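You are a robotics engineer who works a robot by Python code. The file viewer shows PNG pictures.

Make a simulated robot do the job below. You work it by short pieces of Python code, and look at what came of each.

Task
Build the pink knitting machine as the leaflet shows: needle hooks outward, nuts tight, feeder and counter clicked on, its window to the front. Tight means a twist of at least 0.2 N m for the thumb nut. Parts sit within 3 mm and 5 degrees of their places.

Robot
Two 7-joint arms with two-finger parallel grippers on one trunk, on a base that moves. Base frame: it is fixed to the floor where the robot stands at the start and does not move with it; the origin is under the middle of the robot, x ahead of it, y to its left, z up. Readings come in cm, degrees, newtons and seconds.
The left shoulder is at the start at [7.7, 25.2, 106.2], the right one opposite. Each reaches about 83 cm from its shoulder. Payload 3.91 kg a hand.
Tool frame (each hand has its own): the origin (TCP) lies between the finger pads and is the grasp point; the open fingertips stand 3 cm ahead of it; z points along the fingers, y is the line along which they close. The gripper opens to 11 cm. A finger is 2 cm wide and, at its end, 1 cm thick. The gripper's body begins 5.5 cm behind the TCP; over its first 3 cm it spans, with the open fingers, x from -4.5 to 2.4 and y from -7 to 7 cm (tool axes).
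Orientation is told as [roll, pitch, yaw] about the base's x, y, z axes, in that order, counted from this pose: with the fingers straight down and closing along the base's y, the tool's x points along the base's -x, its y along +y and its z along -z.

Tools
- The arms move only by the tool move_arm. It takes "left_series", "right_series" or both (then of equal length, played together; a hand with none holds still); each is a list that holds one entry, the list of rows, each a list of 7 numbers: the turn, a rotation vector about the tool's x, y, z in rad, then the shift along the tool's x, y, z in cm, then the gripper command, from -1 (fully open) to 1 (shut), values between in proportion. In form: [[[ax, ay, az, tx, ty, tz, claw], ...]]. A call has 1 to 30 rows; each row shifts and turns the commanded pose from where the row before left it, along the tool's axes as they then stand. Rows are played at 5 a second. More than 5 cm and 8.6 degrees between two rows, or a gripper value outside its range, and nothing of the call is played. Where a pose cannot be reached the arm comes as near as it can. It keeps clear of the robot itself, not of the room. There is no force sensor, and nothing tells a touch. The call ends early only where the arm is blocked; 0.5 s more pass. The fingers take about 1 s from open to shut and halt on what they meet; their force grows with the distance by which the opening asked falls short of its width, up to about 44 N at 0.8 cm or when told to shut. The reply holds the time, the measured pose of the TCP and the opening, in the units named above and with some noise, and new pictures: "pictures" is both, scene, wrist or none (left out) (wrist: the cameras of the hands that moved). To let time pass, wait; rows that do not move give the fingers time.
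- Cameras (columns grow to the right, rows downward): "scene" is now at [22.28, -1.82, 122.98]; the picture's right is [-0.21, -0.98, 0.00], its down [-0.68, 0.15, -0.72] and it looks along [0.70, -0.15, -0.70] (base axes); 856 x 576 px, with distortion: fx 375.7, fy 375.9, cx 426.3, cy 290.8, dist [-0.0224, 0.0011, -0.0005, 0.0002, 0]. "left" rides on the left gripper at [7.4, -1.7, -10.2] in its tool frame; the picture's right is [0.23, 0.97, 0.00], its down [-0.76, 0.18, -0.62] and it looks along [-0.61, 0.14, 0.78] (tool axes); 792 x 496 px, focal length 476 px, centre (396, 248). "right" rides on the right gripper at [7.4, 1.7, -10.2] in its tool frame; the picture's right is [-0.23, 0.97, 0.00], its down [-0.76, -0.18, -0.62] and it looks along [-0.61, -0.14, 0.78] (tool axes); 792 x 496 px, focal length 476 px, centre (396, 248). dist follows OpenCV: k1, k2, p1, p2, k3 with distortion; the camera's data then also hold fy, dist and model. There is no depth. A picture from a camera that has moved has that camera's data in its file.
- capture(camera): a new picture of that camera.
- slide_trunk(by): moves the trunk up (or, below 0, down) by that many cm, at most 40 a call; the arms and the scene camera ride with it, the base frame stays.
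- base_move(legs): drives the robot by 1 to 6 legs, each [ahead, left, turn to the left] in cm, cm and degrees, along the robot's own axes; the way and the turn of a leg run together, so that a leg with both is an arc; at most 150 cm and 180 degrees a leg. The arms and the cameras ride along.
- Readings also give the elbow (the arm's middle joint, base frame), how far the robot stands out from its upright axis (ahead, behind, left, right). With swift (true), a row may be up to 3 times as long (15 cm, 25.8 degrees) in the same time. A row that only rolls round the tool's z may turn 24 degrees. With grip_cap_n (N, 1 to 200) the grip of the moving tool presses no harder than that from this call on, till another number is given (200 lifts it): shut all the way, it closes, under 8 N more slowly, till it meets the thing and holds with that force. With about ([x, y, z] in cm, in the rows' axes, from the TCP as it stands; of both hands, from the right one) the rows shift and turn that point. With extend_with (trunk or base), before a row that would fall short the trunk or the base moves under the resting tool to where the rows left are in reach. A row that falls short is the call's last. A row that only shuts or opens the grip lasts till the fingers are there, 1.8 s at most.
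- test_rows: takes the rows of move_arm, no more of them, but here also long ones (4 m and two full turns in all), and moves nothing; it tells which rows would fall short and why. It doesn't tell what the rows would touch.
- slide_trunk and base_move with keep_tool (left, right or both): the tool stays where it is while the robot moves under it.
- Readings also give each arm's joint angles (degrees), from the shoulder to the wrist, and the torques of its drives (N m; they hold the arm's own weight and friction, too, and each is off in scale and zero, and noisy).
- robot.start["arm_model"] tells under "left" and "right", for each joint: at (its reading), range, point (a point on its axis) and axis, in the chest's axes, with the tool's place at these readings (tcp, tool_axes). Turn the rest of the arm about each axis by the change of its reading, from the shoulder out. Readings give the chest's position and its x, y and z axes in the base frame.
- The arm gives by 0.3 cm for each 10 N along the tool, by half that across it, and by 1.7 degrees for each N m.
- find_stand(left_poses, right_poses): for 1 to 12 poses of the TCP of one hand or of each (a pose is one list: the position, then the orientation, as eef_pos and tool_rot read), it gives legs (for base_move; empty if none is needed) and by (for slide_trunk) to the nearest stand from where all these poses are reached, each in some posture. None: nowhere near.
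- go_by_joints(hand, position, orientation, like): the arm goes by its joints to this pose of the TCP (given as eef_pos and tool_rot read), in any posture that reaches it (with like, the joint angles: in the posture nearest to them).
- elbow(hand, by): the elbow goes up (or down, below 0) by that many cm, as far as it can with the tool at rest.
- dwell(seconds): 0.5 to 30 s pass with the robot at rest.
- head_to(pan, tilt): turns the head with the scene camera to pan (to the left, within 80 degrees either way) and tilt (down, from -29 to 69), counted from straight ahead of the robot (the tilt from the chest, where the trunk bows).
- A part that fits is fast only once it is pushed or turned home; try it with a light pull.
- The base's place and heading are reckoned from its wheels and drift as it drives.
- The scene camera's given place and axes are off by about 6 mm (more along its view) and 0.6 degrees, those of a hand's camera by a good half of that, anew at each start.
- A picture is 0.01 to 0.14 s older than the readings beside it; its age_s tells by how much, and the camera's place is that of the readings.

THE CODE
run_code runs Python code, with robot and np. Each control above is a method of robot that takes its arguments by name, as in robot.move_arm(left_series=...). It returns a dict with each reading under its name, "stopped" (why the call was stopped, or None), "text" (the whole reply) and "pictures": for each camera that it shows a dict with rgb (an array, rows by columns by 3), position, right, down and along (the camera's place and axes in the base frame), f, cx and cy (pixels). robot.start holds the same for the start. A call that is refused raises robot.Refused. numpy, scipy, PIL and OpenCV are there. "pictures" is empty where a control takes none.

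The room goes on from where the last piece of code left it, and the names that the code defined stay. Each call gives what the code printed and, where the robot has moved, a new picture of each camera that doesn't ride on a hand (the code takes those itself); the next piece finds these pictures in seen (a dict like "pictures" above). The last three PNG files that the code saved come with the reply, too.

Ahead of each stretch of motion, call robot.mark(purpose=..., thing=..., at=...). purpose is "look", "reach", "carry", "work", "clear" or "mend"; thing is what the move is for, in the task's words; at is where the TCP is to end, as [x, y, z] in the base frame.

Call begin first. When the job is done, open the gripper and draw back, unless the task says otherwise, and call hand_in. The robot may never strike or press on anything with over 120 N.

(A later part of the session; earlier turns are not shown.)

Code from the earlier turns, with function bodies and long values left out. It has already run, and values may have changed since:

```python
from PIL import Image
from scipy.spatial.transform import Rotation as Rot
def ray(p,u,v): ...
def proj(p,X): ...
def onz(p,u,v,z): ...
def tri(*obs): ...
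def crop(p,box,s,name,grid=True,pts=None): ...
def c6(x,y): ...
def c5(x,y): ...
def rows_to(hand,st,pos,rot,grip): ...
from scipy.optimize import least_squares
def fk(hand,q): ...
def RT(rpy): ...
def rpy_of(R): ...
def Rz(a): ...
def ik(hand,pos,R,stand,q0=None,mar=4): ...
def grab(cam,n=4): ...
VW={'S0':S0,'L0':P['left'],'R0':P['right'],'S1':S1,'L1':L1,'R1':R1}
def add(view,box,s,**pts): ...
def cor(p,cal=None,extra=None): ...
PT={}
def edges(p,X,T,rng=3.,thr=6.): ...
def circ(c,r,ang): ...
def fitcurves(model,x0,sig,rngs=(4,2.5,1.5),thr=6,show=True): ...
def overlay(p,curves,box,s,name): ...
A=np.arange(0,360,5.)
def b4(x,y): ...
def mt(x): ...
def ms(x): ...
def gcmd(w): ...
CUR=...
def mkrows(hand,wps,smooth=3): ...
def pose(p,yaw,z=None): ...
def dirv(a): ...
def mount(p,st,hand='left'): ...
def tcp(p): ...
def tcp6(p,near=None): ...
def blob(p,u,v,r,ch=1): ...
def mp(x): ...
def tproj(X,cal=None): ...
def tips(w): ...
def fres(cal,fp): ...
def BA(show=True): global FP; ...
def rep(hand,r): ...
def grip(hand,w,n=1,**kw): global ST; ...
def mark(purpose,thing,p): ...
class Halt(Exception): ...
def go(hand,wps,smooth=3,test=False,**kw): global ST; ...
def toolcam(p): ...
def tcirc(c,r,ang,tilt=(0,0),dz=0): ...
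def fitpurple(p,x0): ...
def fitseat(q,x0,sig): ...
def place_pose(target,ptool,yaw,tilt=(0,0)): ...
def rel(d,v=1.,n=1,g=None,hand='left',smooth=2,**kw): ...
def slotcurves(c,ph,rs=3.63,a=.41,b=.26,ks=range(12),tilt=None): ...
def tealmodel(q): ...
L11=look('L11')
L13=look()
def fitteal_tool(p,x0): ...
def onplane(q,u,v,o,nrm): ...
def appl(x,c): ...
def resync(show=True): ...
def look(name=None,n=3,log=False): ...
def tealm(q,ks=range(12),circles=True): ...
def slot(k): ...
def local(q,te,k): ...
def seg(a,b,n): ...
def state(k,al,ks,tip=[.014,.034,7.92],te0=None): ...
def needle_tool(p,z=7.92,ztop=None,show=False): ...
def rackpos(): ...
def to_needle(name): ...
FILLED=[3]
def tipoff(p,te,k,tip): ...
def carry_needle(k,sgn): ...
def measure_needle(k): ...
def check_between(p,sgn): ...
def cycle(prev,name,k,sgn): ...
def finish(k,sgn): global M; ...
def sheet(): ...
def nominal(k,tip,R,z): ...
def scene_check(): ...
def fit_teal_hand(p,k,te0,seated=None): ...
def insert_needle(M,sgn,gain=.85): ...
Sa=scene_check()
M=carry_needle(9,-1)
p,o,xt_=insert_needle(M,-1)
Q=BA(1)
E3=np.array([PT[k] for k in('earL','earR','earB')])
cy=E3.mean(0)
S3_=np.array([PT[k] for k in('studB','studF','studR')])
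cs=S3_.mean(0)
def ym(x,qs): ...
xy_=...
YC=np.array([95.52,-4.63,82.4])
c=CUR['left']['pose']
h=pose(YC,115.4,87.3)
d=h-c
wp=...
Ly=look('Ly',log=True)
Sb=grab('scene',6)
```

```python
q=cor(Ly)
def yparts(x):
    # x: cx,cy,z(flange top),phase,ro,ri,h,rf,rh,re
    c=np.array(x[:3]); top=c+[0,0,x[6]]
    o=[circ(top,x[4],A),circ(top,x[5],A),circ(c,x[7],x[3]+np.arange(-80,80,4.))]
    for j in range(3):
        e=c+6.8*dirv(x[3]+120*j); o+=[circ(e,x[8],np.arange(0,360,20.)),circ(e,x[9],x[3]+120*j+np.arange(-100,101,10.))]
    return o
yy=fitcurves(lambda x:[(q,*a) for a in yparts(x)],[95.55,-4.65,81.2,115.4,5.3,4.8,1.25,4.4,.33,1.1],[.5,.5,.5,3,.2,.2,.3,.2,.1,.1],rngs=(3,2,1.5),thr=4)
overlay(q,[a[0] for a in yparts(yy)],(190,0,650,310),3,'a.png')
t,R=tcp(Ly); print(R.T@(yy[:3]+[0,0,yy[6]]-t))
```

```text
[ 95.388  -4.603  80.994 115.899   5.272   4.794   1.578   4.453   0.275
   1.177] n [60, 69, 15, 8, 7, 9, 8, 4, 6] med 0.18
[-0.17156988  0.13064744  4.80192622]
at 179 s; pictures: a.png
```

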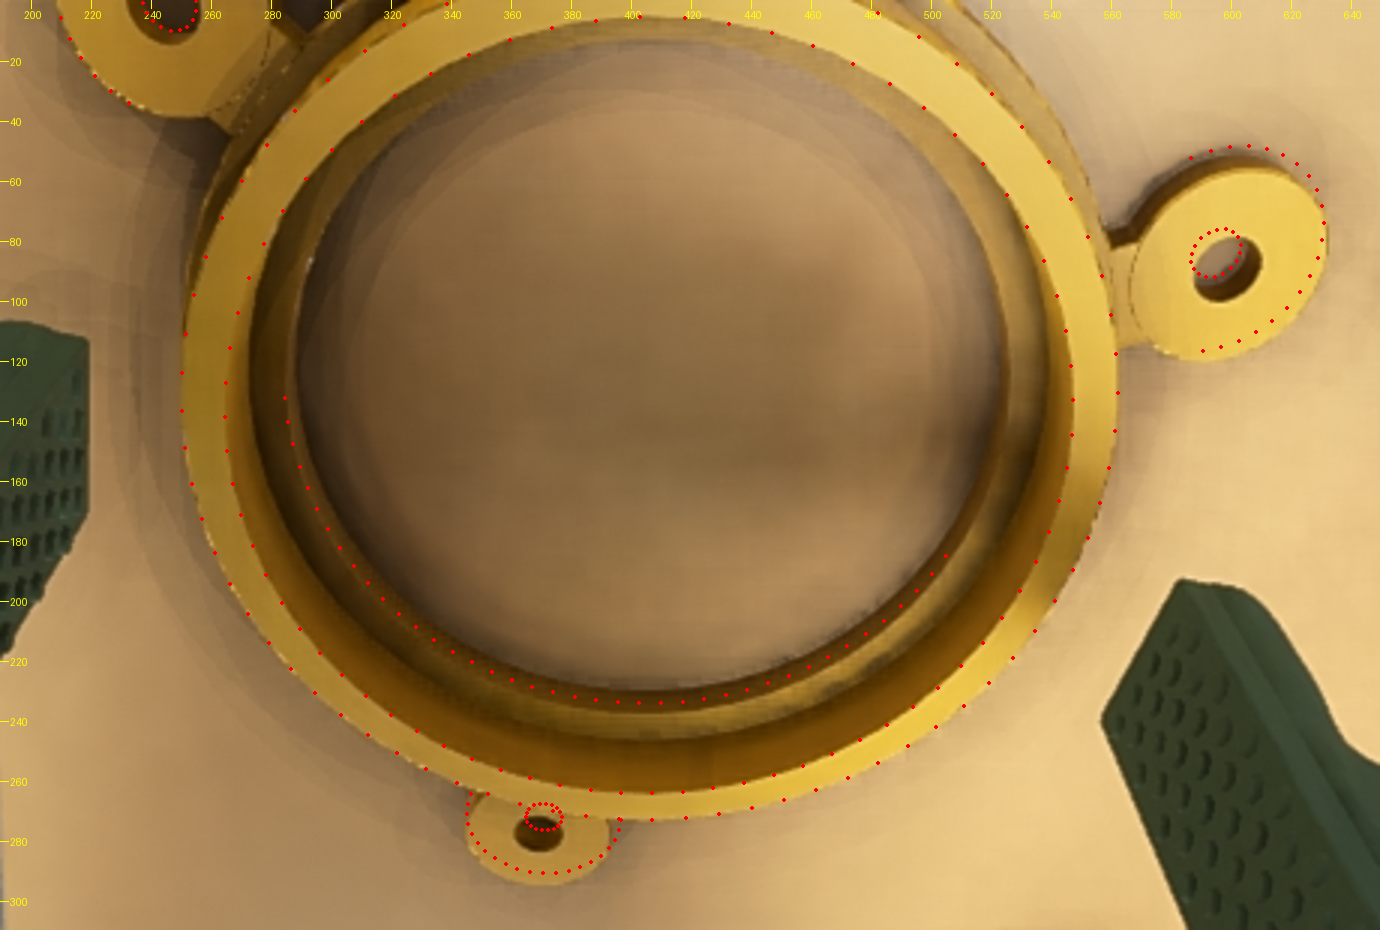

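```python
def yinit(x,q,holes):
    f=lambda y:np.concatenate([proj(q,y[:3]+6.8*dirv(y[3]+120*j))[0]-uv for j,uv in holes.items()]+[(y[:2]-x[:2])/.02])
    s=least_squares(f,x[:4]); print(s.x.round(2),s.fun.round(1)); return s.x
y0=yinit(yy,q,{0:(369,277.3),1:(598.7,89.3)})
yy=fitcurves(lambda x:[(q,*a) for a in yparts(x)],[*y0,5.27,4.79,82.57-y0[2],4.4,.33,1.1],[.5,.5,.5,3,.2,.2,.3,.2,.05,.05],rngs=(3,2,1.5),thr=4)
overlay(q,[a[0] for a in yparts(yy)],(190,0,650,310),3,'a.png')
print(R.T@(yy[:3]+[0,0,yy[6]]-t))
```

```text
[ 95.39  -4.61  81.38 115.44] [ 0.2 -0.  -0.1  0.2  0.1 -0.1]
[ 95.392  -4.604  81.387 115.441   5.271   4.793   1.189   4.341   0.366
   1.07 ] n [60, 69, 39, 18, 21, 18, 21, 8, 6] med 0.17
[-0.16993534  0.1278722   4.79769809]
at 179 s; pictures: a.png
```

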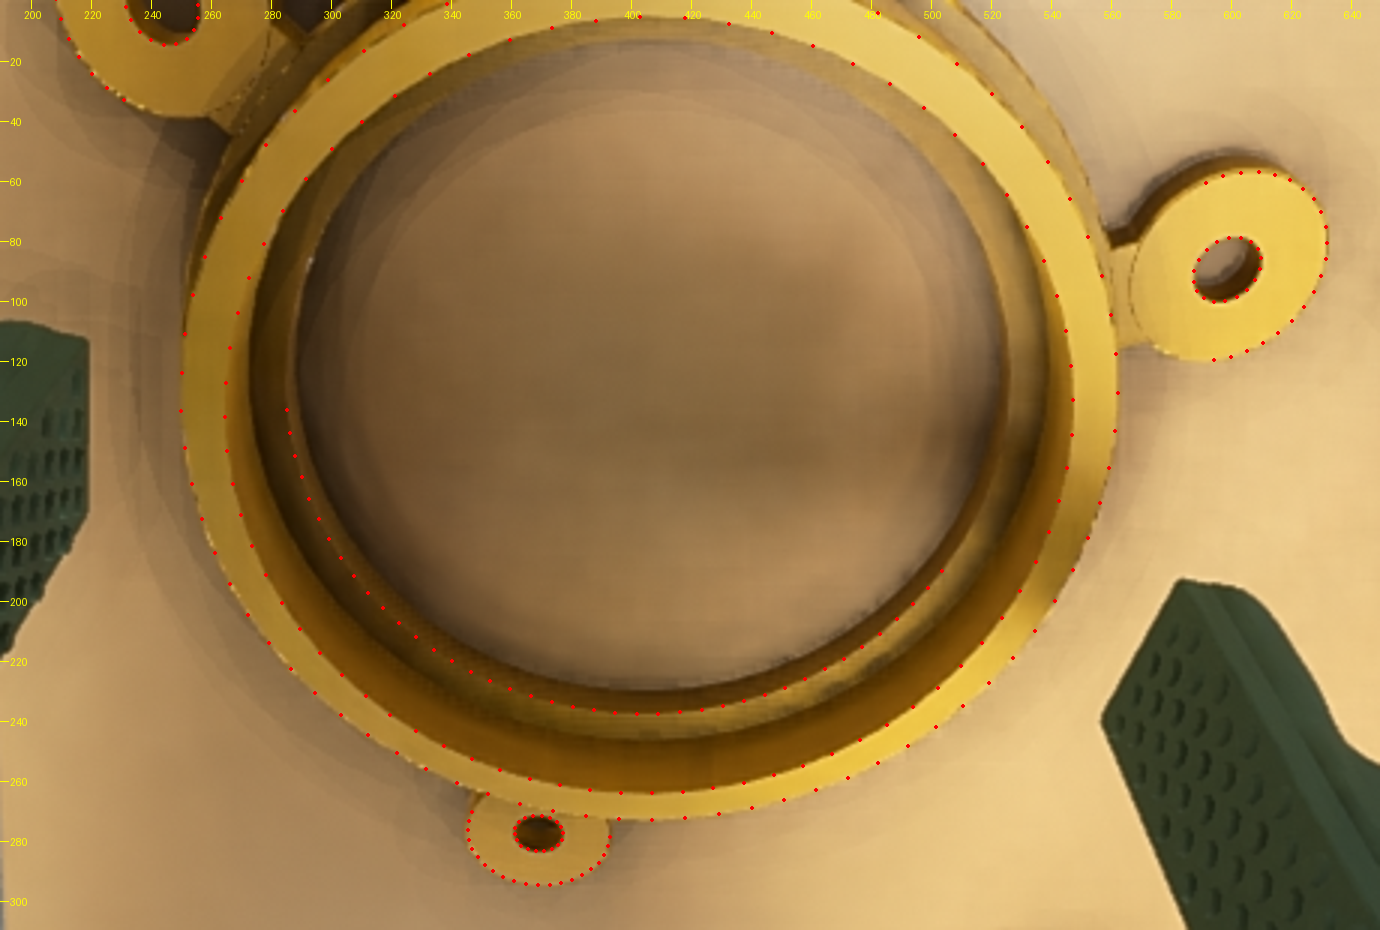

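```python
YG=yy[4:].copy()
d=(yy[:3]-t)*[1,1,0]*.9; c=CUR['left']['pose']
go('left',[(c+np.r_[d+[0,0,-1.2],0,0,0],None,.7),(c+np.r_[d+[0,0,-2.94],0,0,0],None,.6)],smooth=2)
p=look(log=True); q=cor(p); t,R=tcp(p)
y2=fitcurves(lambda x:[(q,*a) for a in yparts(np.r_[x,YG])],yy[:4],[.5,.5,.5,3],rngs=(5,3,1.5),thr=4)
o=R.T@(y2[:3]-t); print(o)
assert abs(o[2]-3.05)<.15 and abs(o[1])<.22
r=grip('left',0,grip_cap_n=20)
Ly2=look()
def ytool(p,x0):
    q=toolcam(p)
    def m(x):
        Rt=Rot.from_rotvec(np.radians([x[4],x[5],0])).as_matrix()@np.diag([-1,1,-1.])
        return [(q,X@Rt.T+x[:3],T@Rt.T) for X,T in yparts(np.r_[0,0,0,x[3],YG])]
    x=fitcurves(m,x0,[.5,.5,.5,3,2,2],rngs=(5,3,1.5),thr=4); return x,np.vstack([proj(q,a[1]) for a in m(x)])
yt,pts=ytool(Ly2,[o[0],0,o[2],0,0,0])
crop(Ly2,(130,0,700,350),2,'a.png',pts=pts)
```

```text
t=180.6 left [95.34, -4.49, 84.48] [-0.2, 0.1, 115.3] w 10.99 q [120.5, 31.2, -95.1, 52.6, -87.5, 84.7, -17.4] tq [22.15, -0.03, 6.45, -0.06, 0.0, -0.01, -0.06] 
true [95.51, -4.55, 84.28, -0.18, 0.09, 115.34] err [0.15, -0.01, -0.08, -0.18, 0.09, -0.06]
[ 95.417  -4.601  81.25  115.48 ] n [69, 68, 39, 16, 19, 18, 19, 16, 8] med 0.2
[0.00668323 0.11428339 3.03302769]
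t=181.5 left [95.34, -4.6, 84.4] [-0.2, 0.1, 115.3] w 10.42 q [120.5, 31.4, -95.1, 53.0, -87.5, 84.6, -17.2] tq [22.01, -0.29, 6.53, -0.4, -0.01, 0.0, -0.08] 
true [95.38, -4.65, 84.3, -0.22, 0.0, 115.31] err [0.02, -0.11, -0.06, -0.22, 0.0, -0.09]
[ 0.029  0.     3.022  0.1   -0.04  -0.106] n [66, 70, 38, 17, 19, 18, 18, 14, 8] med 0.19
at 182 s; pictures: scene, a.png
```

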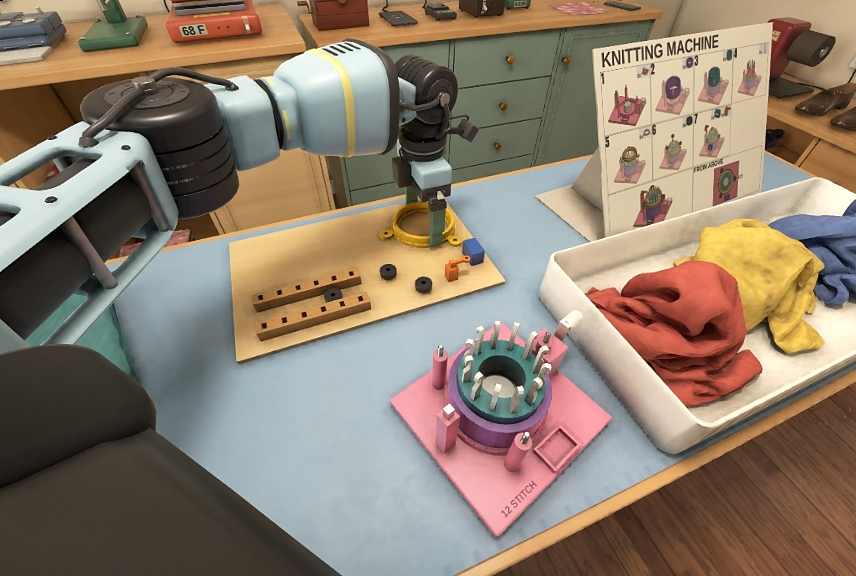

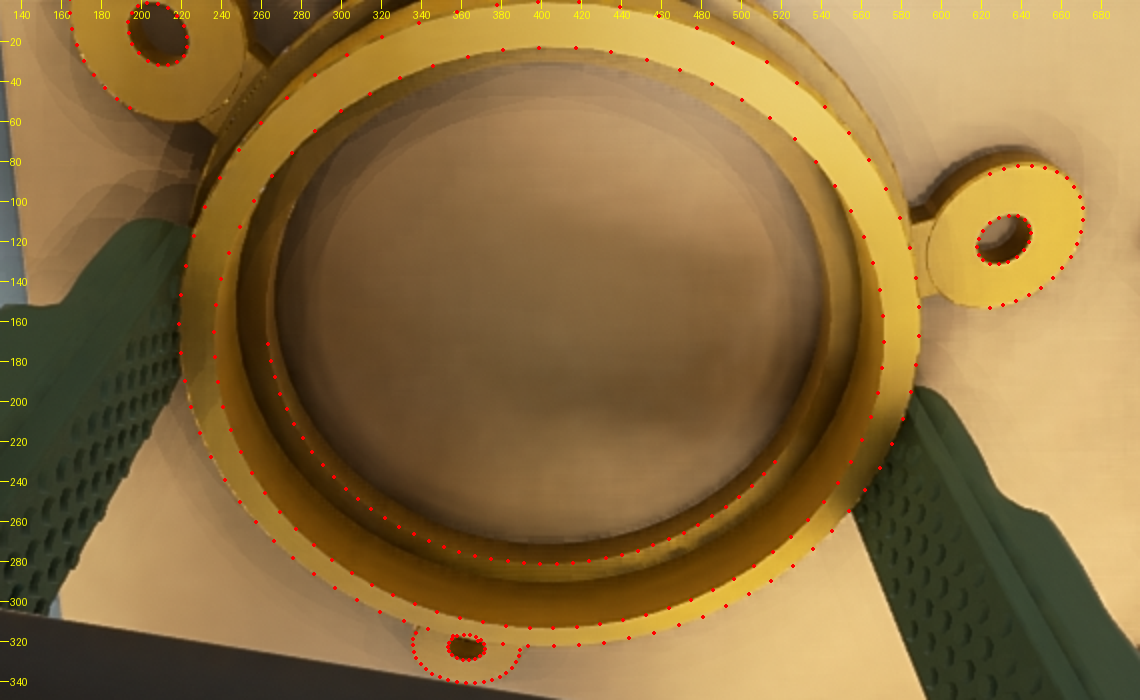

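```python
c=CUR['left']['pose']; h=pose([62.92,-15.1,95.9],72.2); d=h-c
mark('carry','yellow ring',pose(h,0,90.8))
go('left',[(pose(c,c[5],88.5),None,2.2),(pose(c+d*.45,c[5]+d[5]*.45,97.5),None,4.5),(pose(h,72.2,97.5),None,4),(h,None,1.6)])
Ly3=look('Ly3',log=True); Sc=grab('scene',4)
yt,pts=ytool(Ly3,yt); q=cor(Ly3)
crop(Ly3,(130,0,700,350),2,'a.png',pts=np.vstack([pts,proj(q,S3_),proj(q,PT['sq'])])); crop(Sc,(410,280,590,460),6,'b.png')
```

```text
t=184.7 left [62.75, -15.0, 96.07] [0.0, 0.1, 72.3] w 10.42 q [134.4, 28.1, -87.4, 114.1, -76.8, 93.2, 5.0] tq [16.6, 0.55, 7.86, -1.06, -0.05, -0.06, -0.06] 
true [62.95, -15.09, 95.89, 0.02, 0.02, 72.24] err [0.03, 0.01, -0.01, 0.02, 0.02, 0.04]
[ 3.000e-02  2.000e-03  3.023e+00  1.240e-01 -1.380e-01 -1.080e-01] n [67, 69, 37, 16, 21, 18, 19, 14, 8] med 0.2
at 185 s; pictures: scene, a.png, b.png
```

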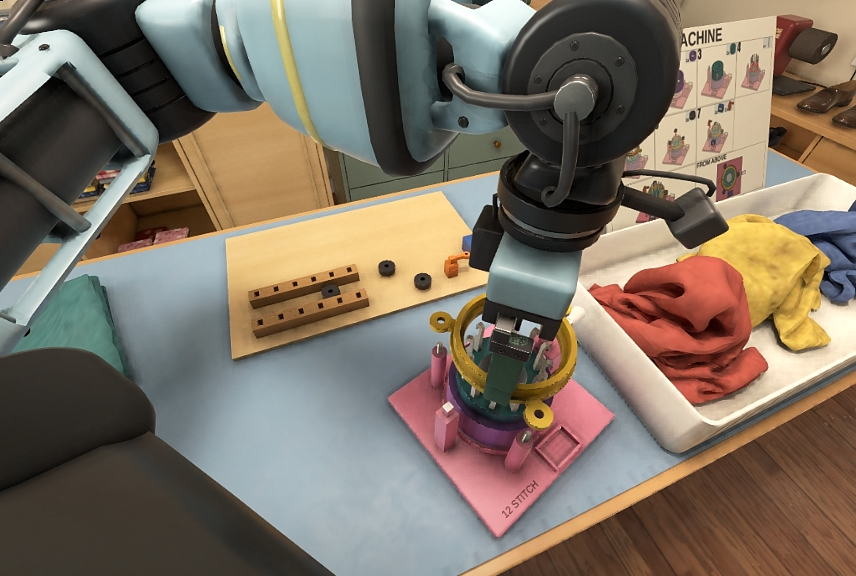

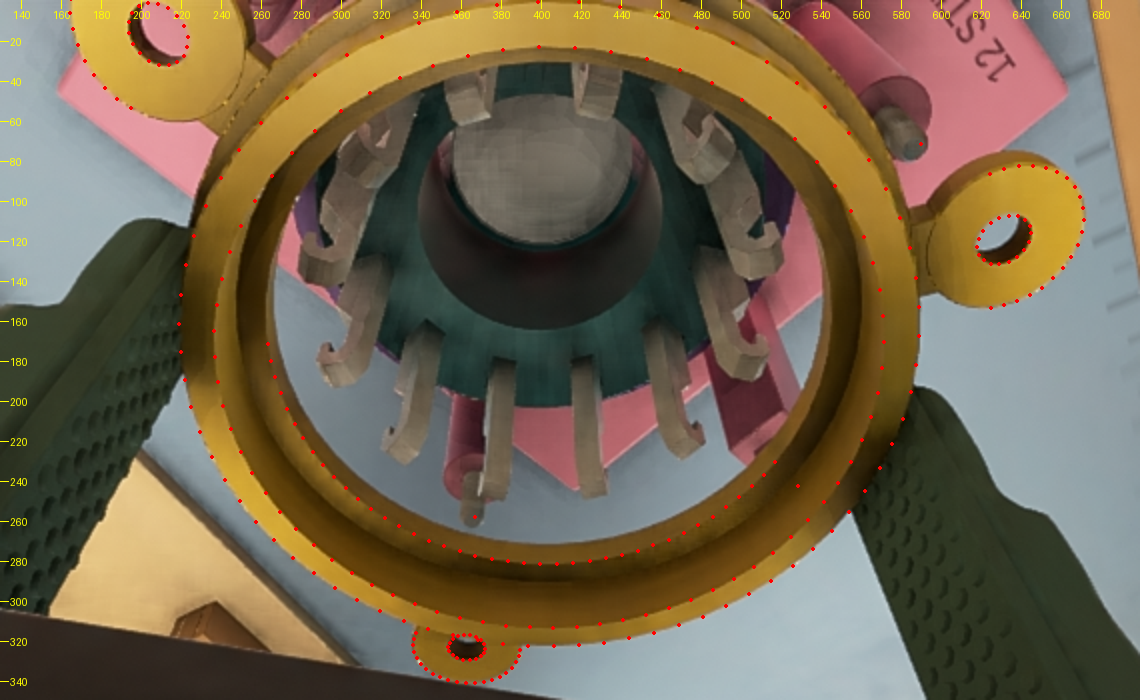

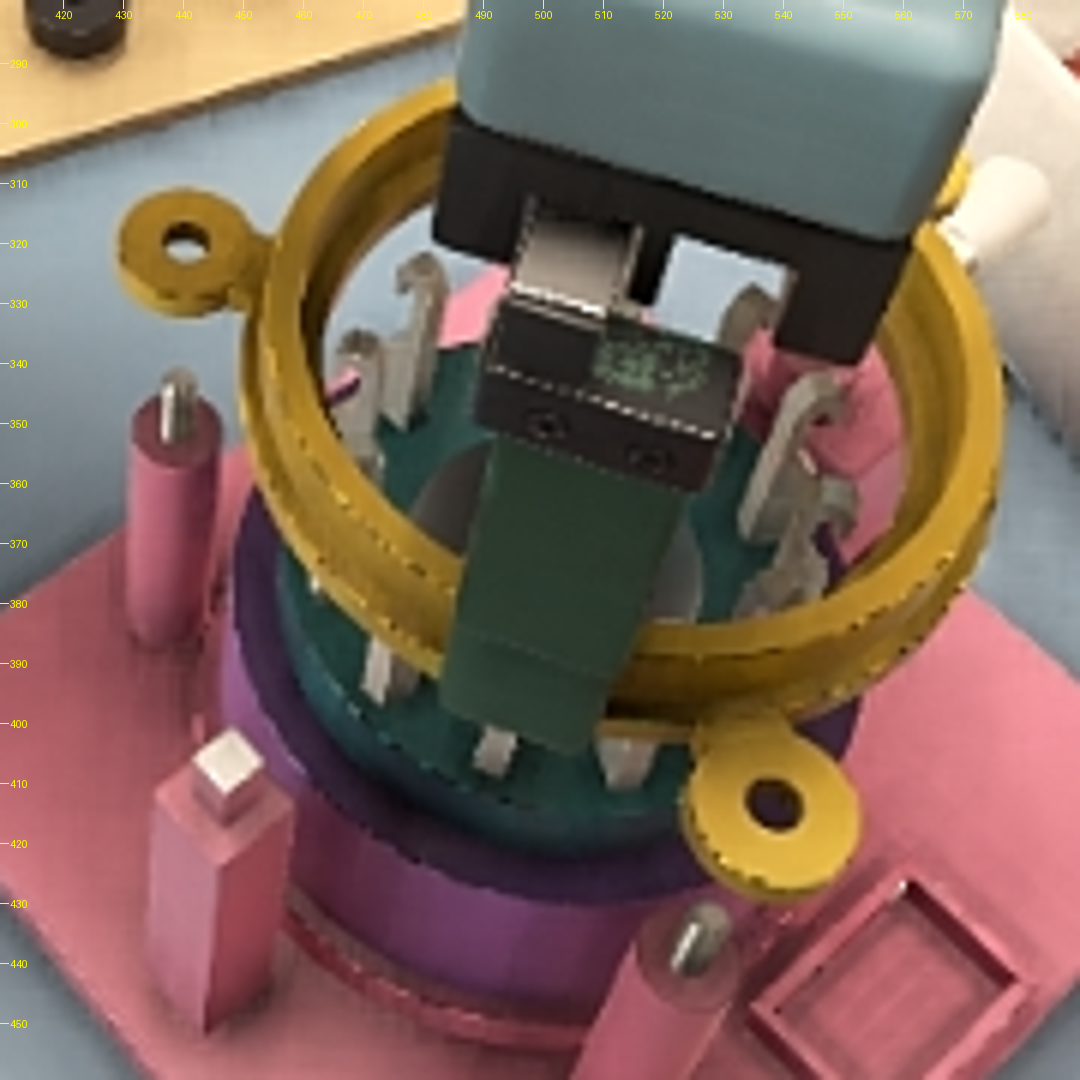

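```python
t,R=tcp(Ly3)
def yworld(p,yt):
    t,R=tcp(p); Rt=Rot.from_rotvec(np.radians([yt[4],yt[5],0])).as_matrix()@np.diag([-1,1,-1.])
    return t+R@yt[:3], [t+R@(yt[:3]+Rt@(6.8*dirv(yt[3]+120*j))) for j in range(3)]
cw,ew=yworld(Ly3,yt); print(cw.round(2),np.round(ew,2))
te=fitcurves(lambda x:[(q,*circ(x,2.458,np.arange(-10,160,4.))),(q,*circ(x,4.5,np.r_[np.arange(52,66,2.),np.arange(78,96,2.),np.arange(20,36,2.)]))],[62.92,-15.1,87.45],[.5,.5,.05],rngs=(4,2,1.5),thr=3)
crop(Ly3,(545,30,615,100),12,'a.png',pts=proj(q,circ(onz(q,584,72.5,88.9),.25,A[::4])[0]))
crop(Ly3,(340,215,400,275),12,'b.png',pts=proj(q,circ(onz(q,365.5,257,88.9),.25,A[::4])[0]))
print(onz(q,584,72.5,88.9),onz(q,365.5,257,88.9))
```

```text
[ 62.93 -15.12  92.86] [[ 64.99  -8.64  92.88]
 [ 56.29 -16.57  92.88]
 [ 67.52 -20.14  92.84]]
[ 63.062 -15.064  87.32 ] n [43, 18] med 0.07
[ 56.45196306 -16.60259173  88.9       ] [65.09849244 -8.79391959 88.9       ]
at 185 s; pictures: a.png, b.png
```

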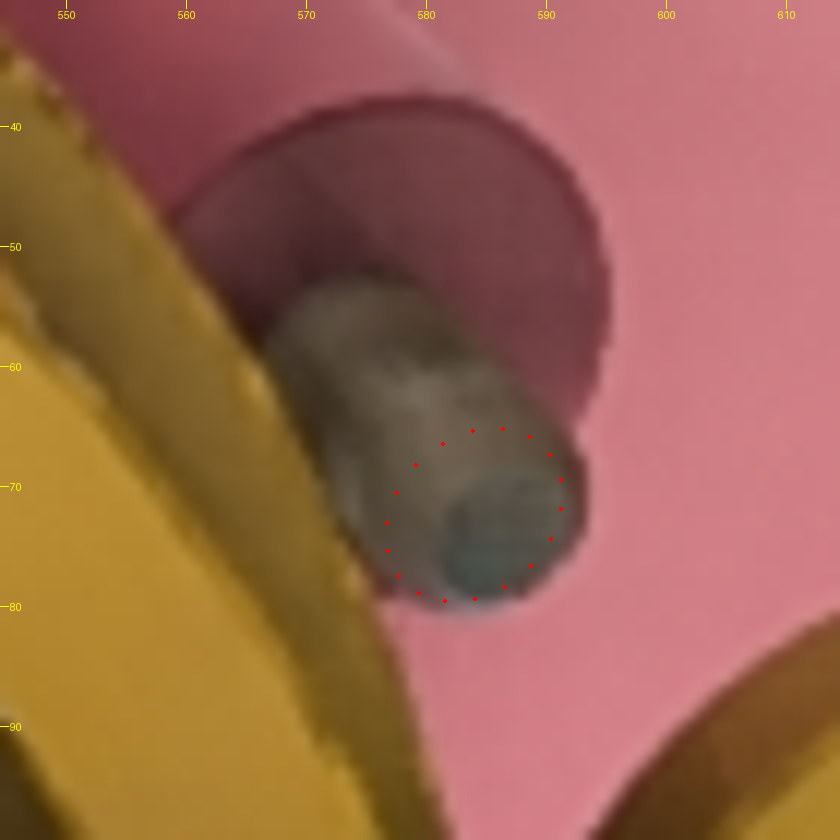

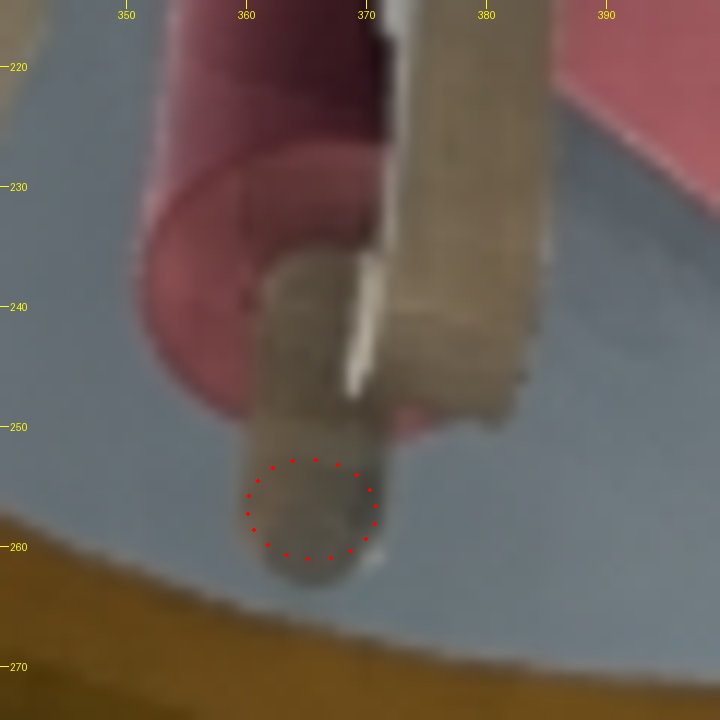

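```python
for z in(88.8,88.9,89.0): print(z,onz(q,586.3,74.2,z).round(2),onz(q,365.5,259.5,z).round(2))
xs2=fitcurves(lambda x:[(q,*circ([x[0],x[1],x[4]],x[5],np.arange(130,330,10.))),(q,*circ([x[2],x[3],x[4]],x[5],np.arange(-100,40,10.)))],[56.38,-16.55,65.12,-8.68,87.3,.8],[.3,.3,.3,.3,.05,.2],rngs=(3,2,1.5),thr=3)
sF=onz(q,586.3,74.2,88.9); sB=onz(q,365.5,259.5,88.9)
d=((sF-ew[1])+(sB-ew[0]))/2*[1,1,0]; print(d, np.degrees(np.arctan2(*(sB-sF)[1::-1]))-np.degrees(np.arctan2(*(ew[0]-ew[1])[1::-1])))
c=CUR['left']['pose']
go('left',[(c+np.r_[d+[0,0,-.6],0,0,0],None,.6),(c+np.r_[d+[0,0,-3.15],0,0,0],None,.9)],smooth=2)
Ly4=look('Ly4',log=True); Sc=grab('scene',4)
yt,pts=ytool(Ly4,yt); q=cor(Ly4); cw,ew=yworld(Ly4,yt); print(cw.round(2),np.round(ew,2))
te=fitcurves(lambda x:[(q,*circ(x,2.458,np.arange(-10,160,4.))),(q,*circ(x,4.5,np.r_[np.arange(52,66,2.),np.arange(78,96,2.),np.arange(20,36,2.)]))],te,[.5,.5,.05],rngs=(4,2,1.5),thr=3)
crop(Ly4,(130,0,700,350),2,'a.png'); crop(Sc,(410,300,590,460),6,'b.png'); crop(Ly4,(580,60,690,170),8,'c.png',pts=proj(q,circ([*ew[1][:2],88.9],.19,A[::4])[0]))
```

```text
88.8 [ 56.33 -16.5   88.8 ] [65.13 -8.56 88.8 ]
88.9 [ 56.36 -16.54  88.9 ] [65.12 -8.64 88.9 ]
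89.0 [ 56.4  -16.57  89.  ] [65.1  -8.73 89.  ]
[ 56.362 -16.547  65.122  -8.596  87.302   0.799] n [18, 14] med 0.1
[ 0.09685584  0.01472203 -0.        ] -0.3304264523189957
t=186.2 left [62.86, -15.04, 92.83] [-0.1, -0.1, 72.4] w 10.42 q [131.2, 28.4, -89.6, 115.3, -81.0, 90.9, 5.4] tq [17.01, 0.57, 8.06, -0.56, -0.07, -0.07, -0.01] 
true [63.01, -15.1, 92.69, -0.01, -0.09, 72.33] err [-0.01, -0.01, -0.06, -0.01, -0.09, 0.13]
[ 0.032  0.006  3.025  0.091 -0.047 -0.08 ] n [66, 71, 26, 17, 21, 18, 20, 14, 8] med 0.21
[ 62.99 -15.12  89.67] [[ 65.05  -8.64  89.69]
 [ 56.35 -16.59  89.66]
 [ 67.58 -20.14  89.65]]
[ 63.004 -15.025  87.352] n [42, 17] med 0.15
at 186 s; pictures: scene, a.png, b.png, c.png
```

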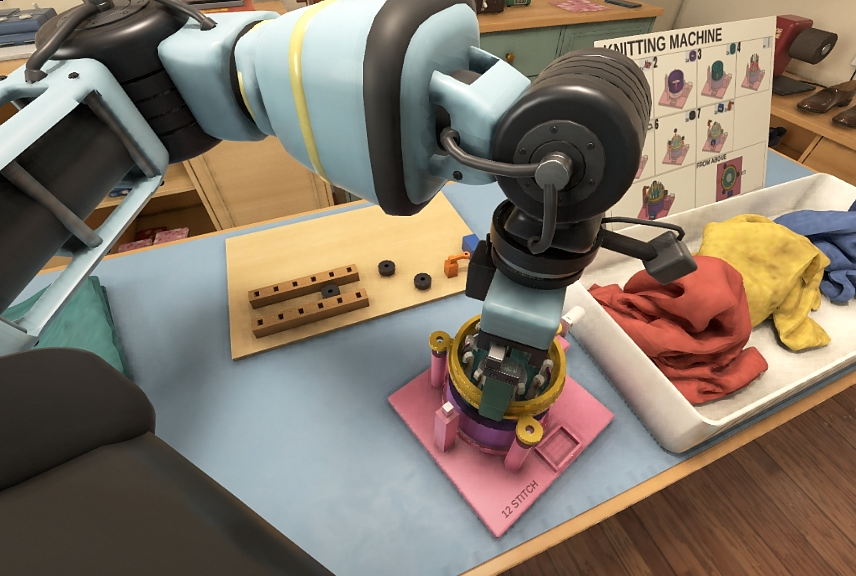

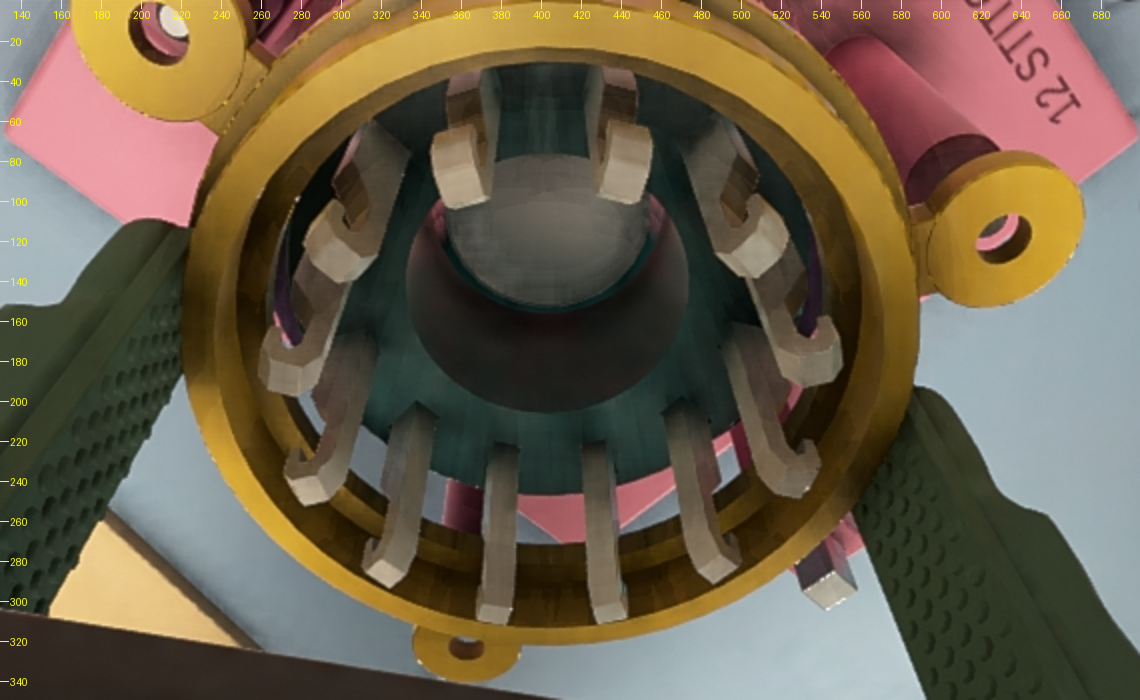

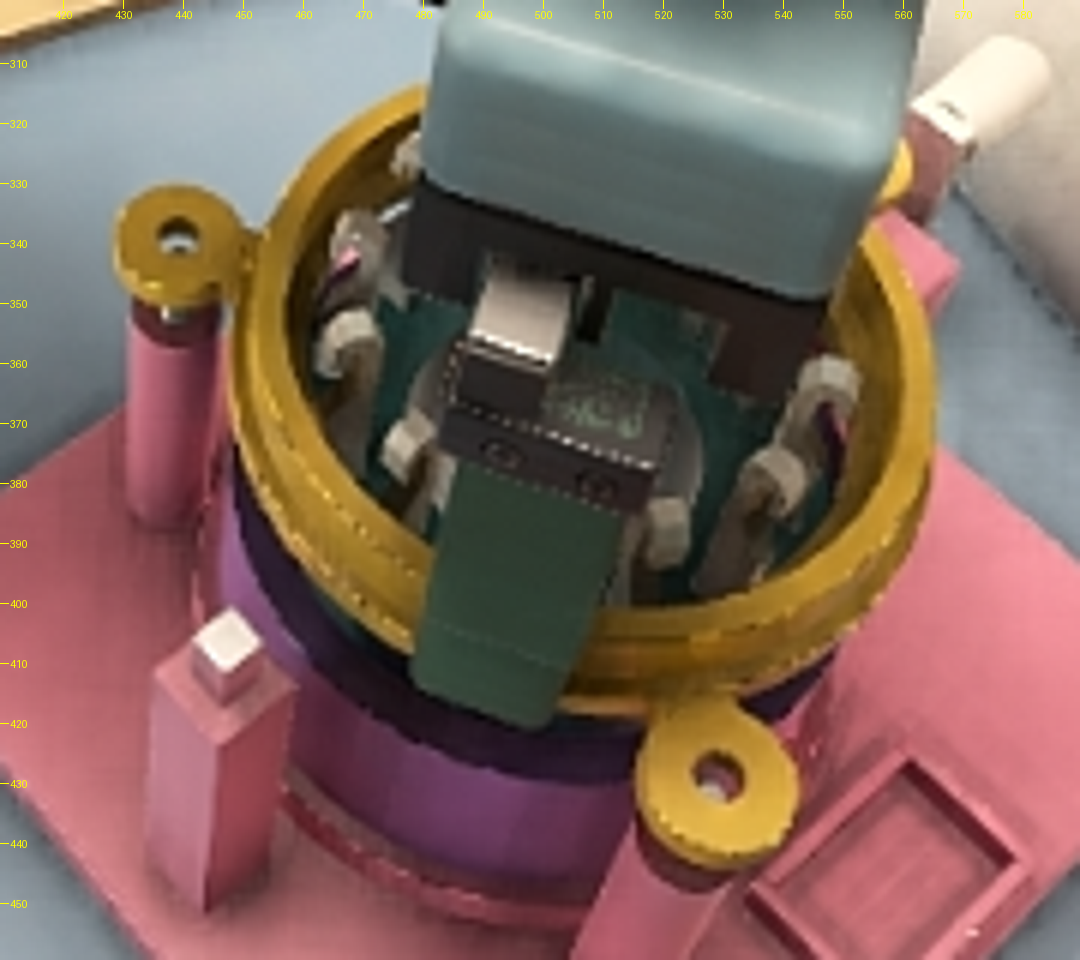

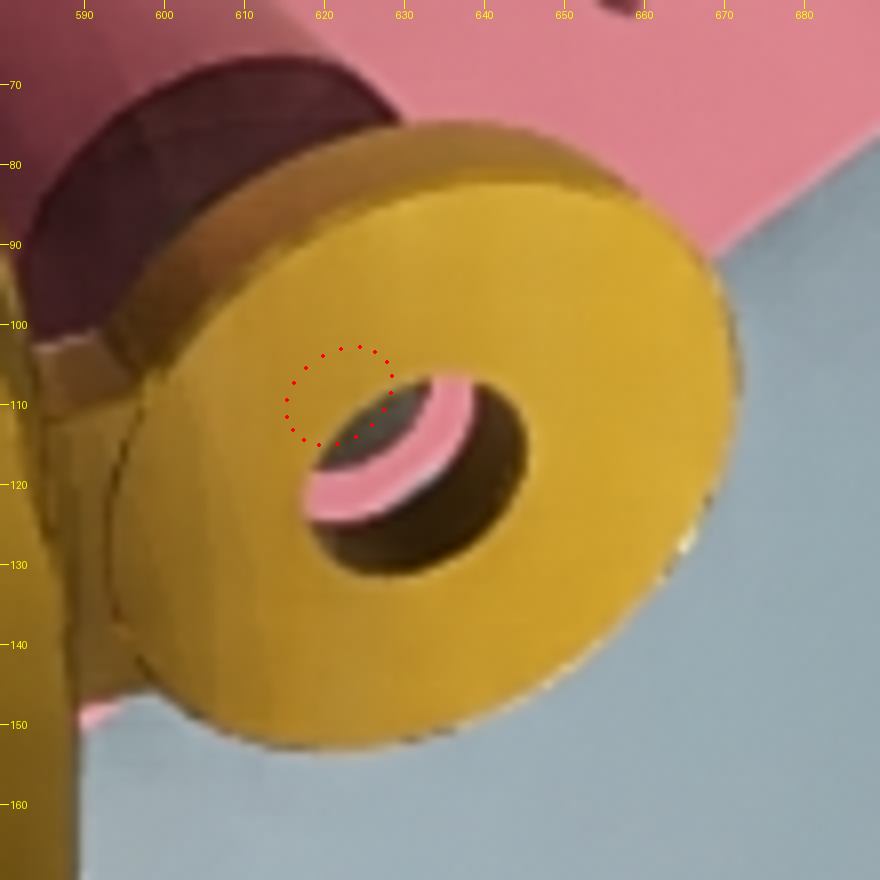

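```python
rel([-.02,.04,-1.95,0,0,-.15],v=.45)
Ly5=look('Ly5'); Sc=grab('scene',4)
yt,pts=ytool(Ly5,yt); q=cor(Ly5); cw,ew=yworld(Ly5,yt); print(cw.round(2),np.round(ew,2))
te=fitcurves(lambda x:[(q,*circ(x,2.458,np.arange(-10,160,4.)))],te,[.5,.5,.2],rngs=(4,2,1.5),thr=3)
crop(Ly5,(130,0,700,370),2,'a.png'); crop(Sc,(410,300,590,460),6,'b.png'); crop(Ly,(640,20,792,300),4,'c.png')
```

```text
t=187.6 left [62.91, -14.85, 91.29] [-0.2, 0.3, 72.3] w 10.42 q [129.5, 28.8, -90.6, 116.2, -83.2, 89.6, 5.5] tq [13.47, 0.8, 5.5, 0.5, 0.0, 0.26, -0.01] 
true [62.92, -14.98, 91.16, -0.12, 0.22, 72.21] err [-0.07, 0.06, 0.36, -0.12, 0.22, 0.16]
[ 0.031  0.005  3.025  0.079 -0.017 -0.169] n [58, 60, 19, 10, 19, 14, 21, 8, 8] med 0.28
[ 62.91 -15.02  88.13] [[ 64.98  -8.54  88.13]
 [ 56.27 -16.47  88.13]
 [ 67.49 -20.05  88.15]]
[ 62.931 -15.111  87.558] n [39] med 0.09
at 188 s; pictures: scene, a.png, b.png, c.png
```

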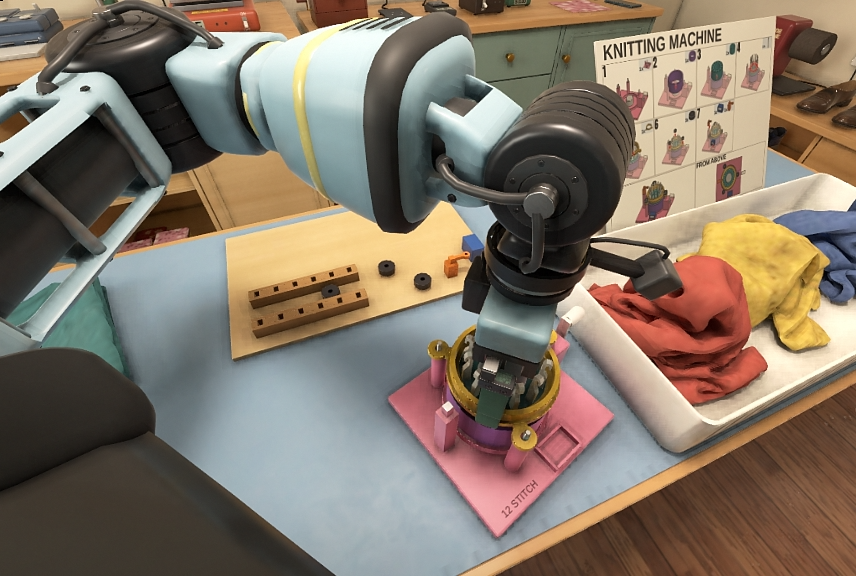

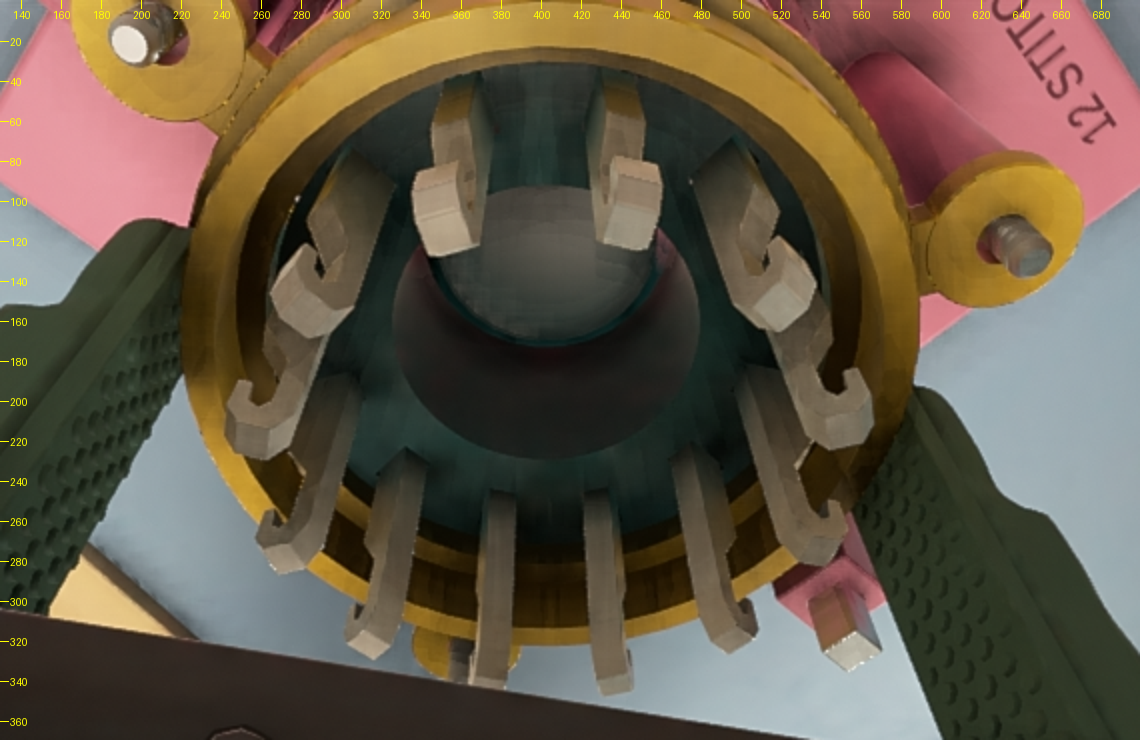

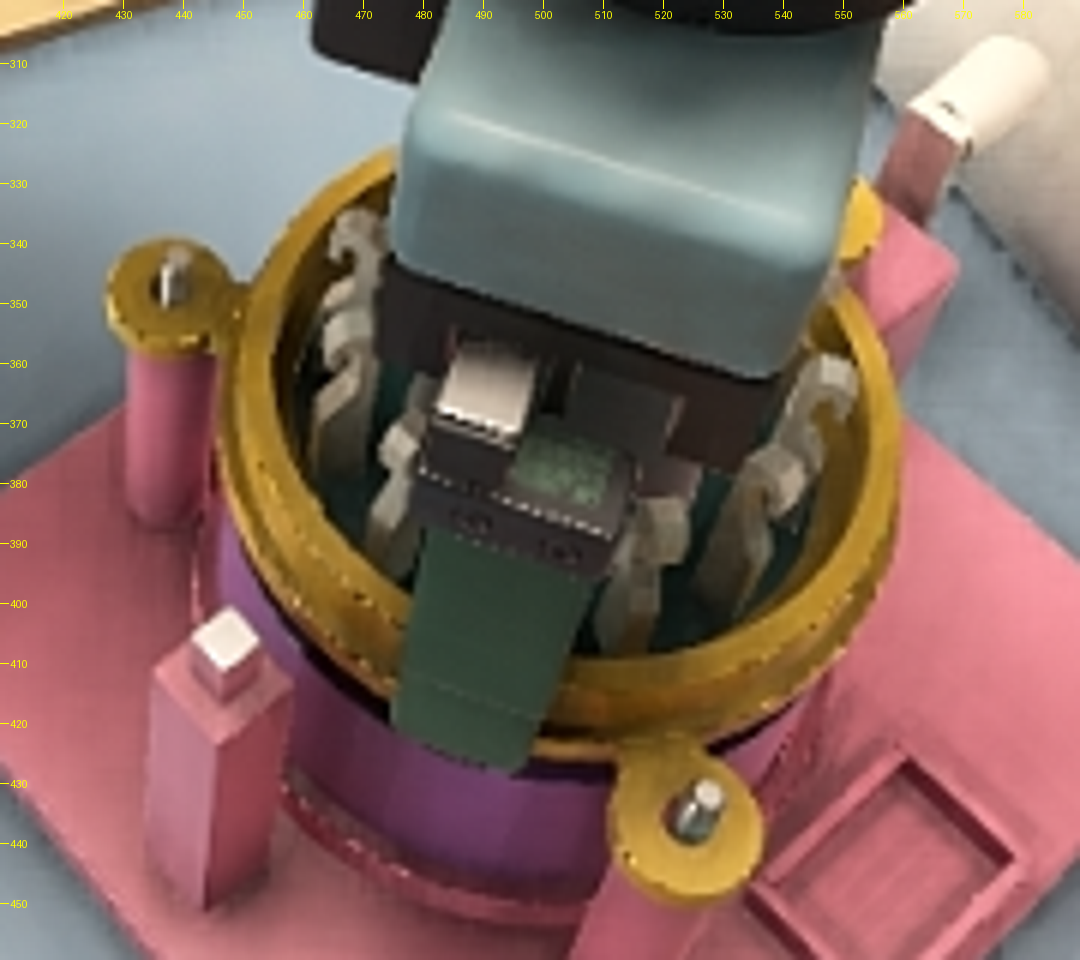

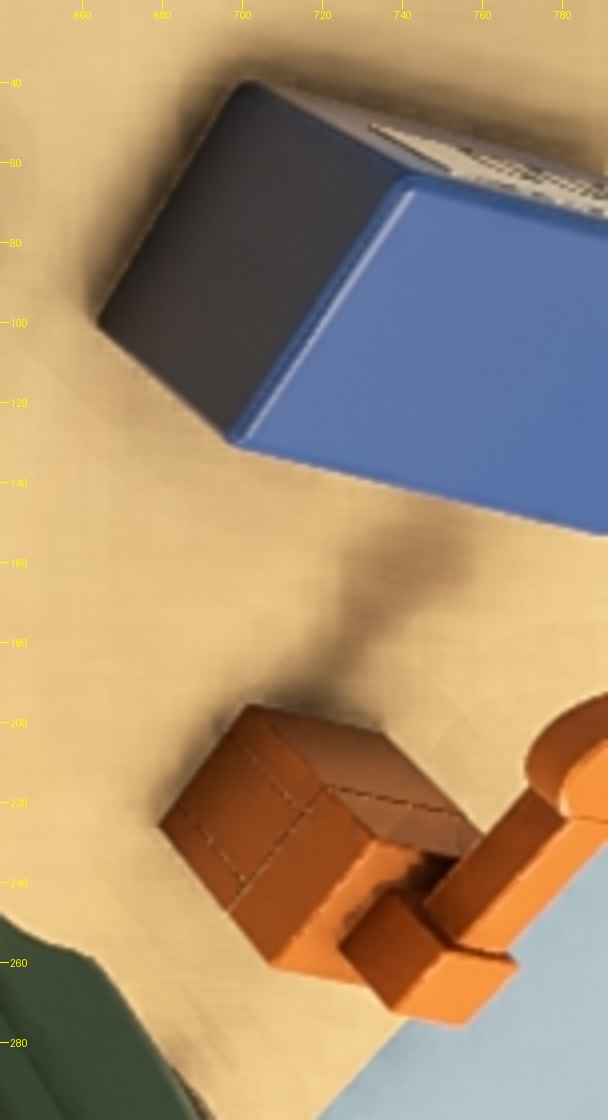

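```python
c=CUR['left']['pose']; NY=205.5; h=pose(PT['nutA'],NY,88); d=h-c
wp=[(pose(c,c[5],96),None,2.4),(pose(c+d*.3,c[5]+d[5]*.3,97),gcmd(8),4.5),(pose(h,NY,91),gcmd(4),4.5),(h,None,1.8)]
go('left',wp,test=True)
mark('clear','yellow ring',c+[0,0,5,0,0,0])
grip('left',11)
mark('reach','thumb nut',pose(h,0,84.4))
go('left',wp)
Ln=look('Ln',log=True); Sd=grab('scene',6); VW['Sd']=Sd
Image.fromarray(Ln['rgb']).save('a.png'); crop(Sd,(410,300,590,480),6,'b.png'); crop(Ln,(340,60,470,190),8,'c.png')
```

```text
24 every row is in reach
t=188.2 left [62.94, -14.82, 91.05] [-0.1, 0.3, 72.3] w 10.95 q [129.4, 28.9, -90.6, 116.2, -83.2, 89.5, 5.4] tq [14.31, 0.57, 6.06, 0.2, 0.03, 0.18, -0.05] 
t=193.4 left [80.82, -5.53, 88.15] [0.1, 0.1, -154.5] w 4.09 q [129.4, 44.6, -99.7, 97.2, -85.3, 84.9, 103.5] tq [18.02, -0.54, 8.3, -0.38, -0.06, 0.0, -0.06] 
true [80.78, -5.73, 88.01, 0.14, -0.08, 205.46] err [0.15, -0.03, 0.01, 0.14, -0.08, -0.04]
at 193 s; pictures: scene, a.png, b.png, c.png
```

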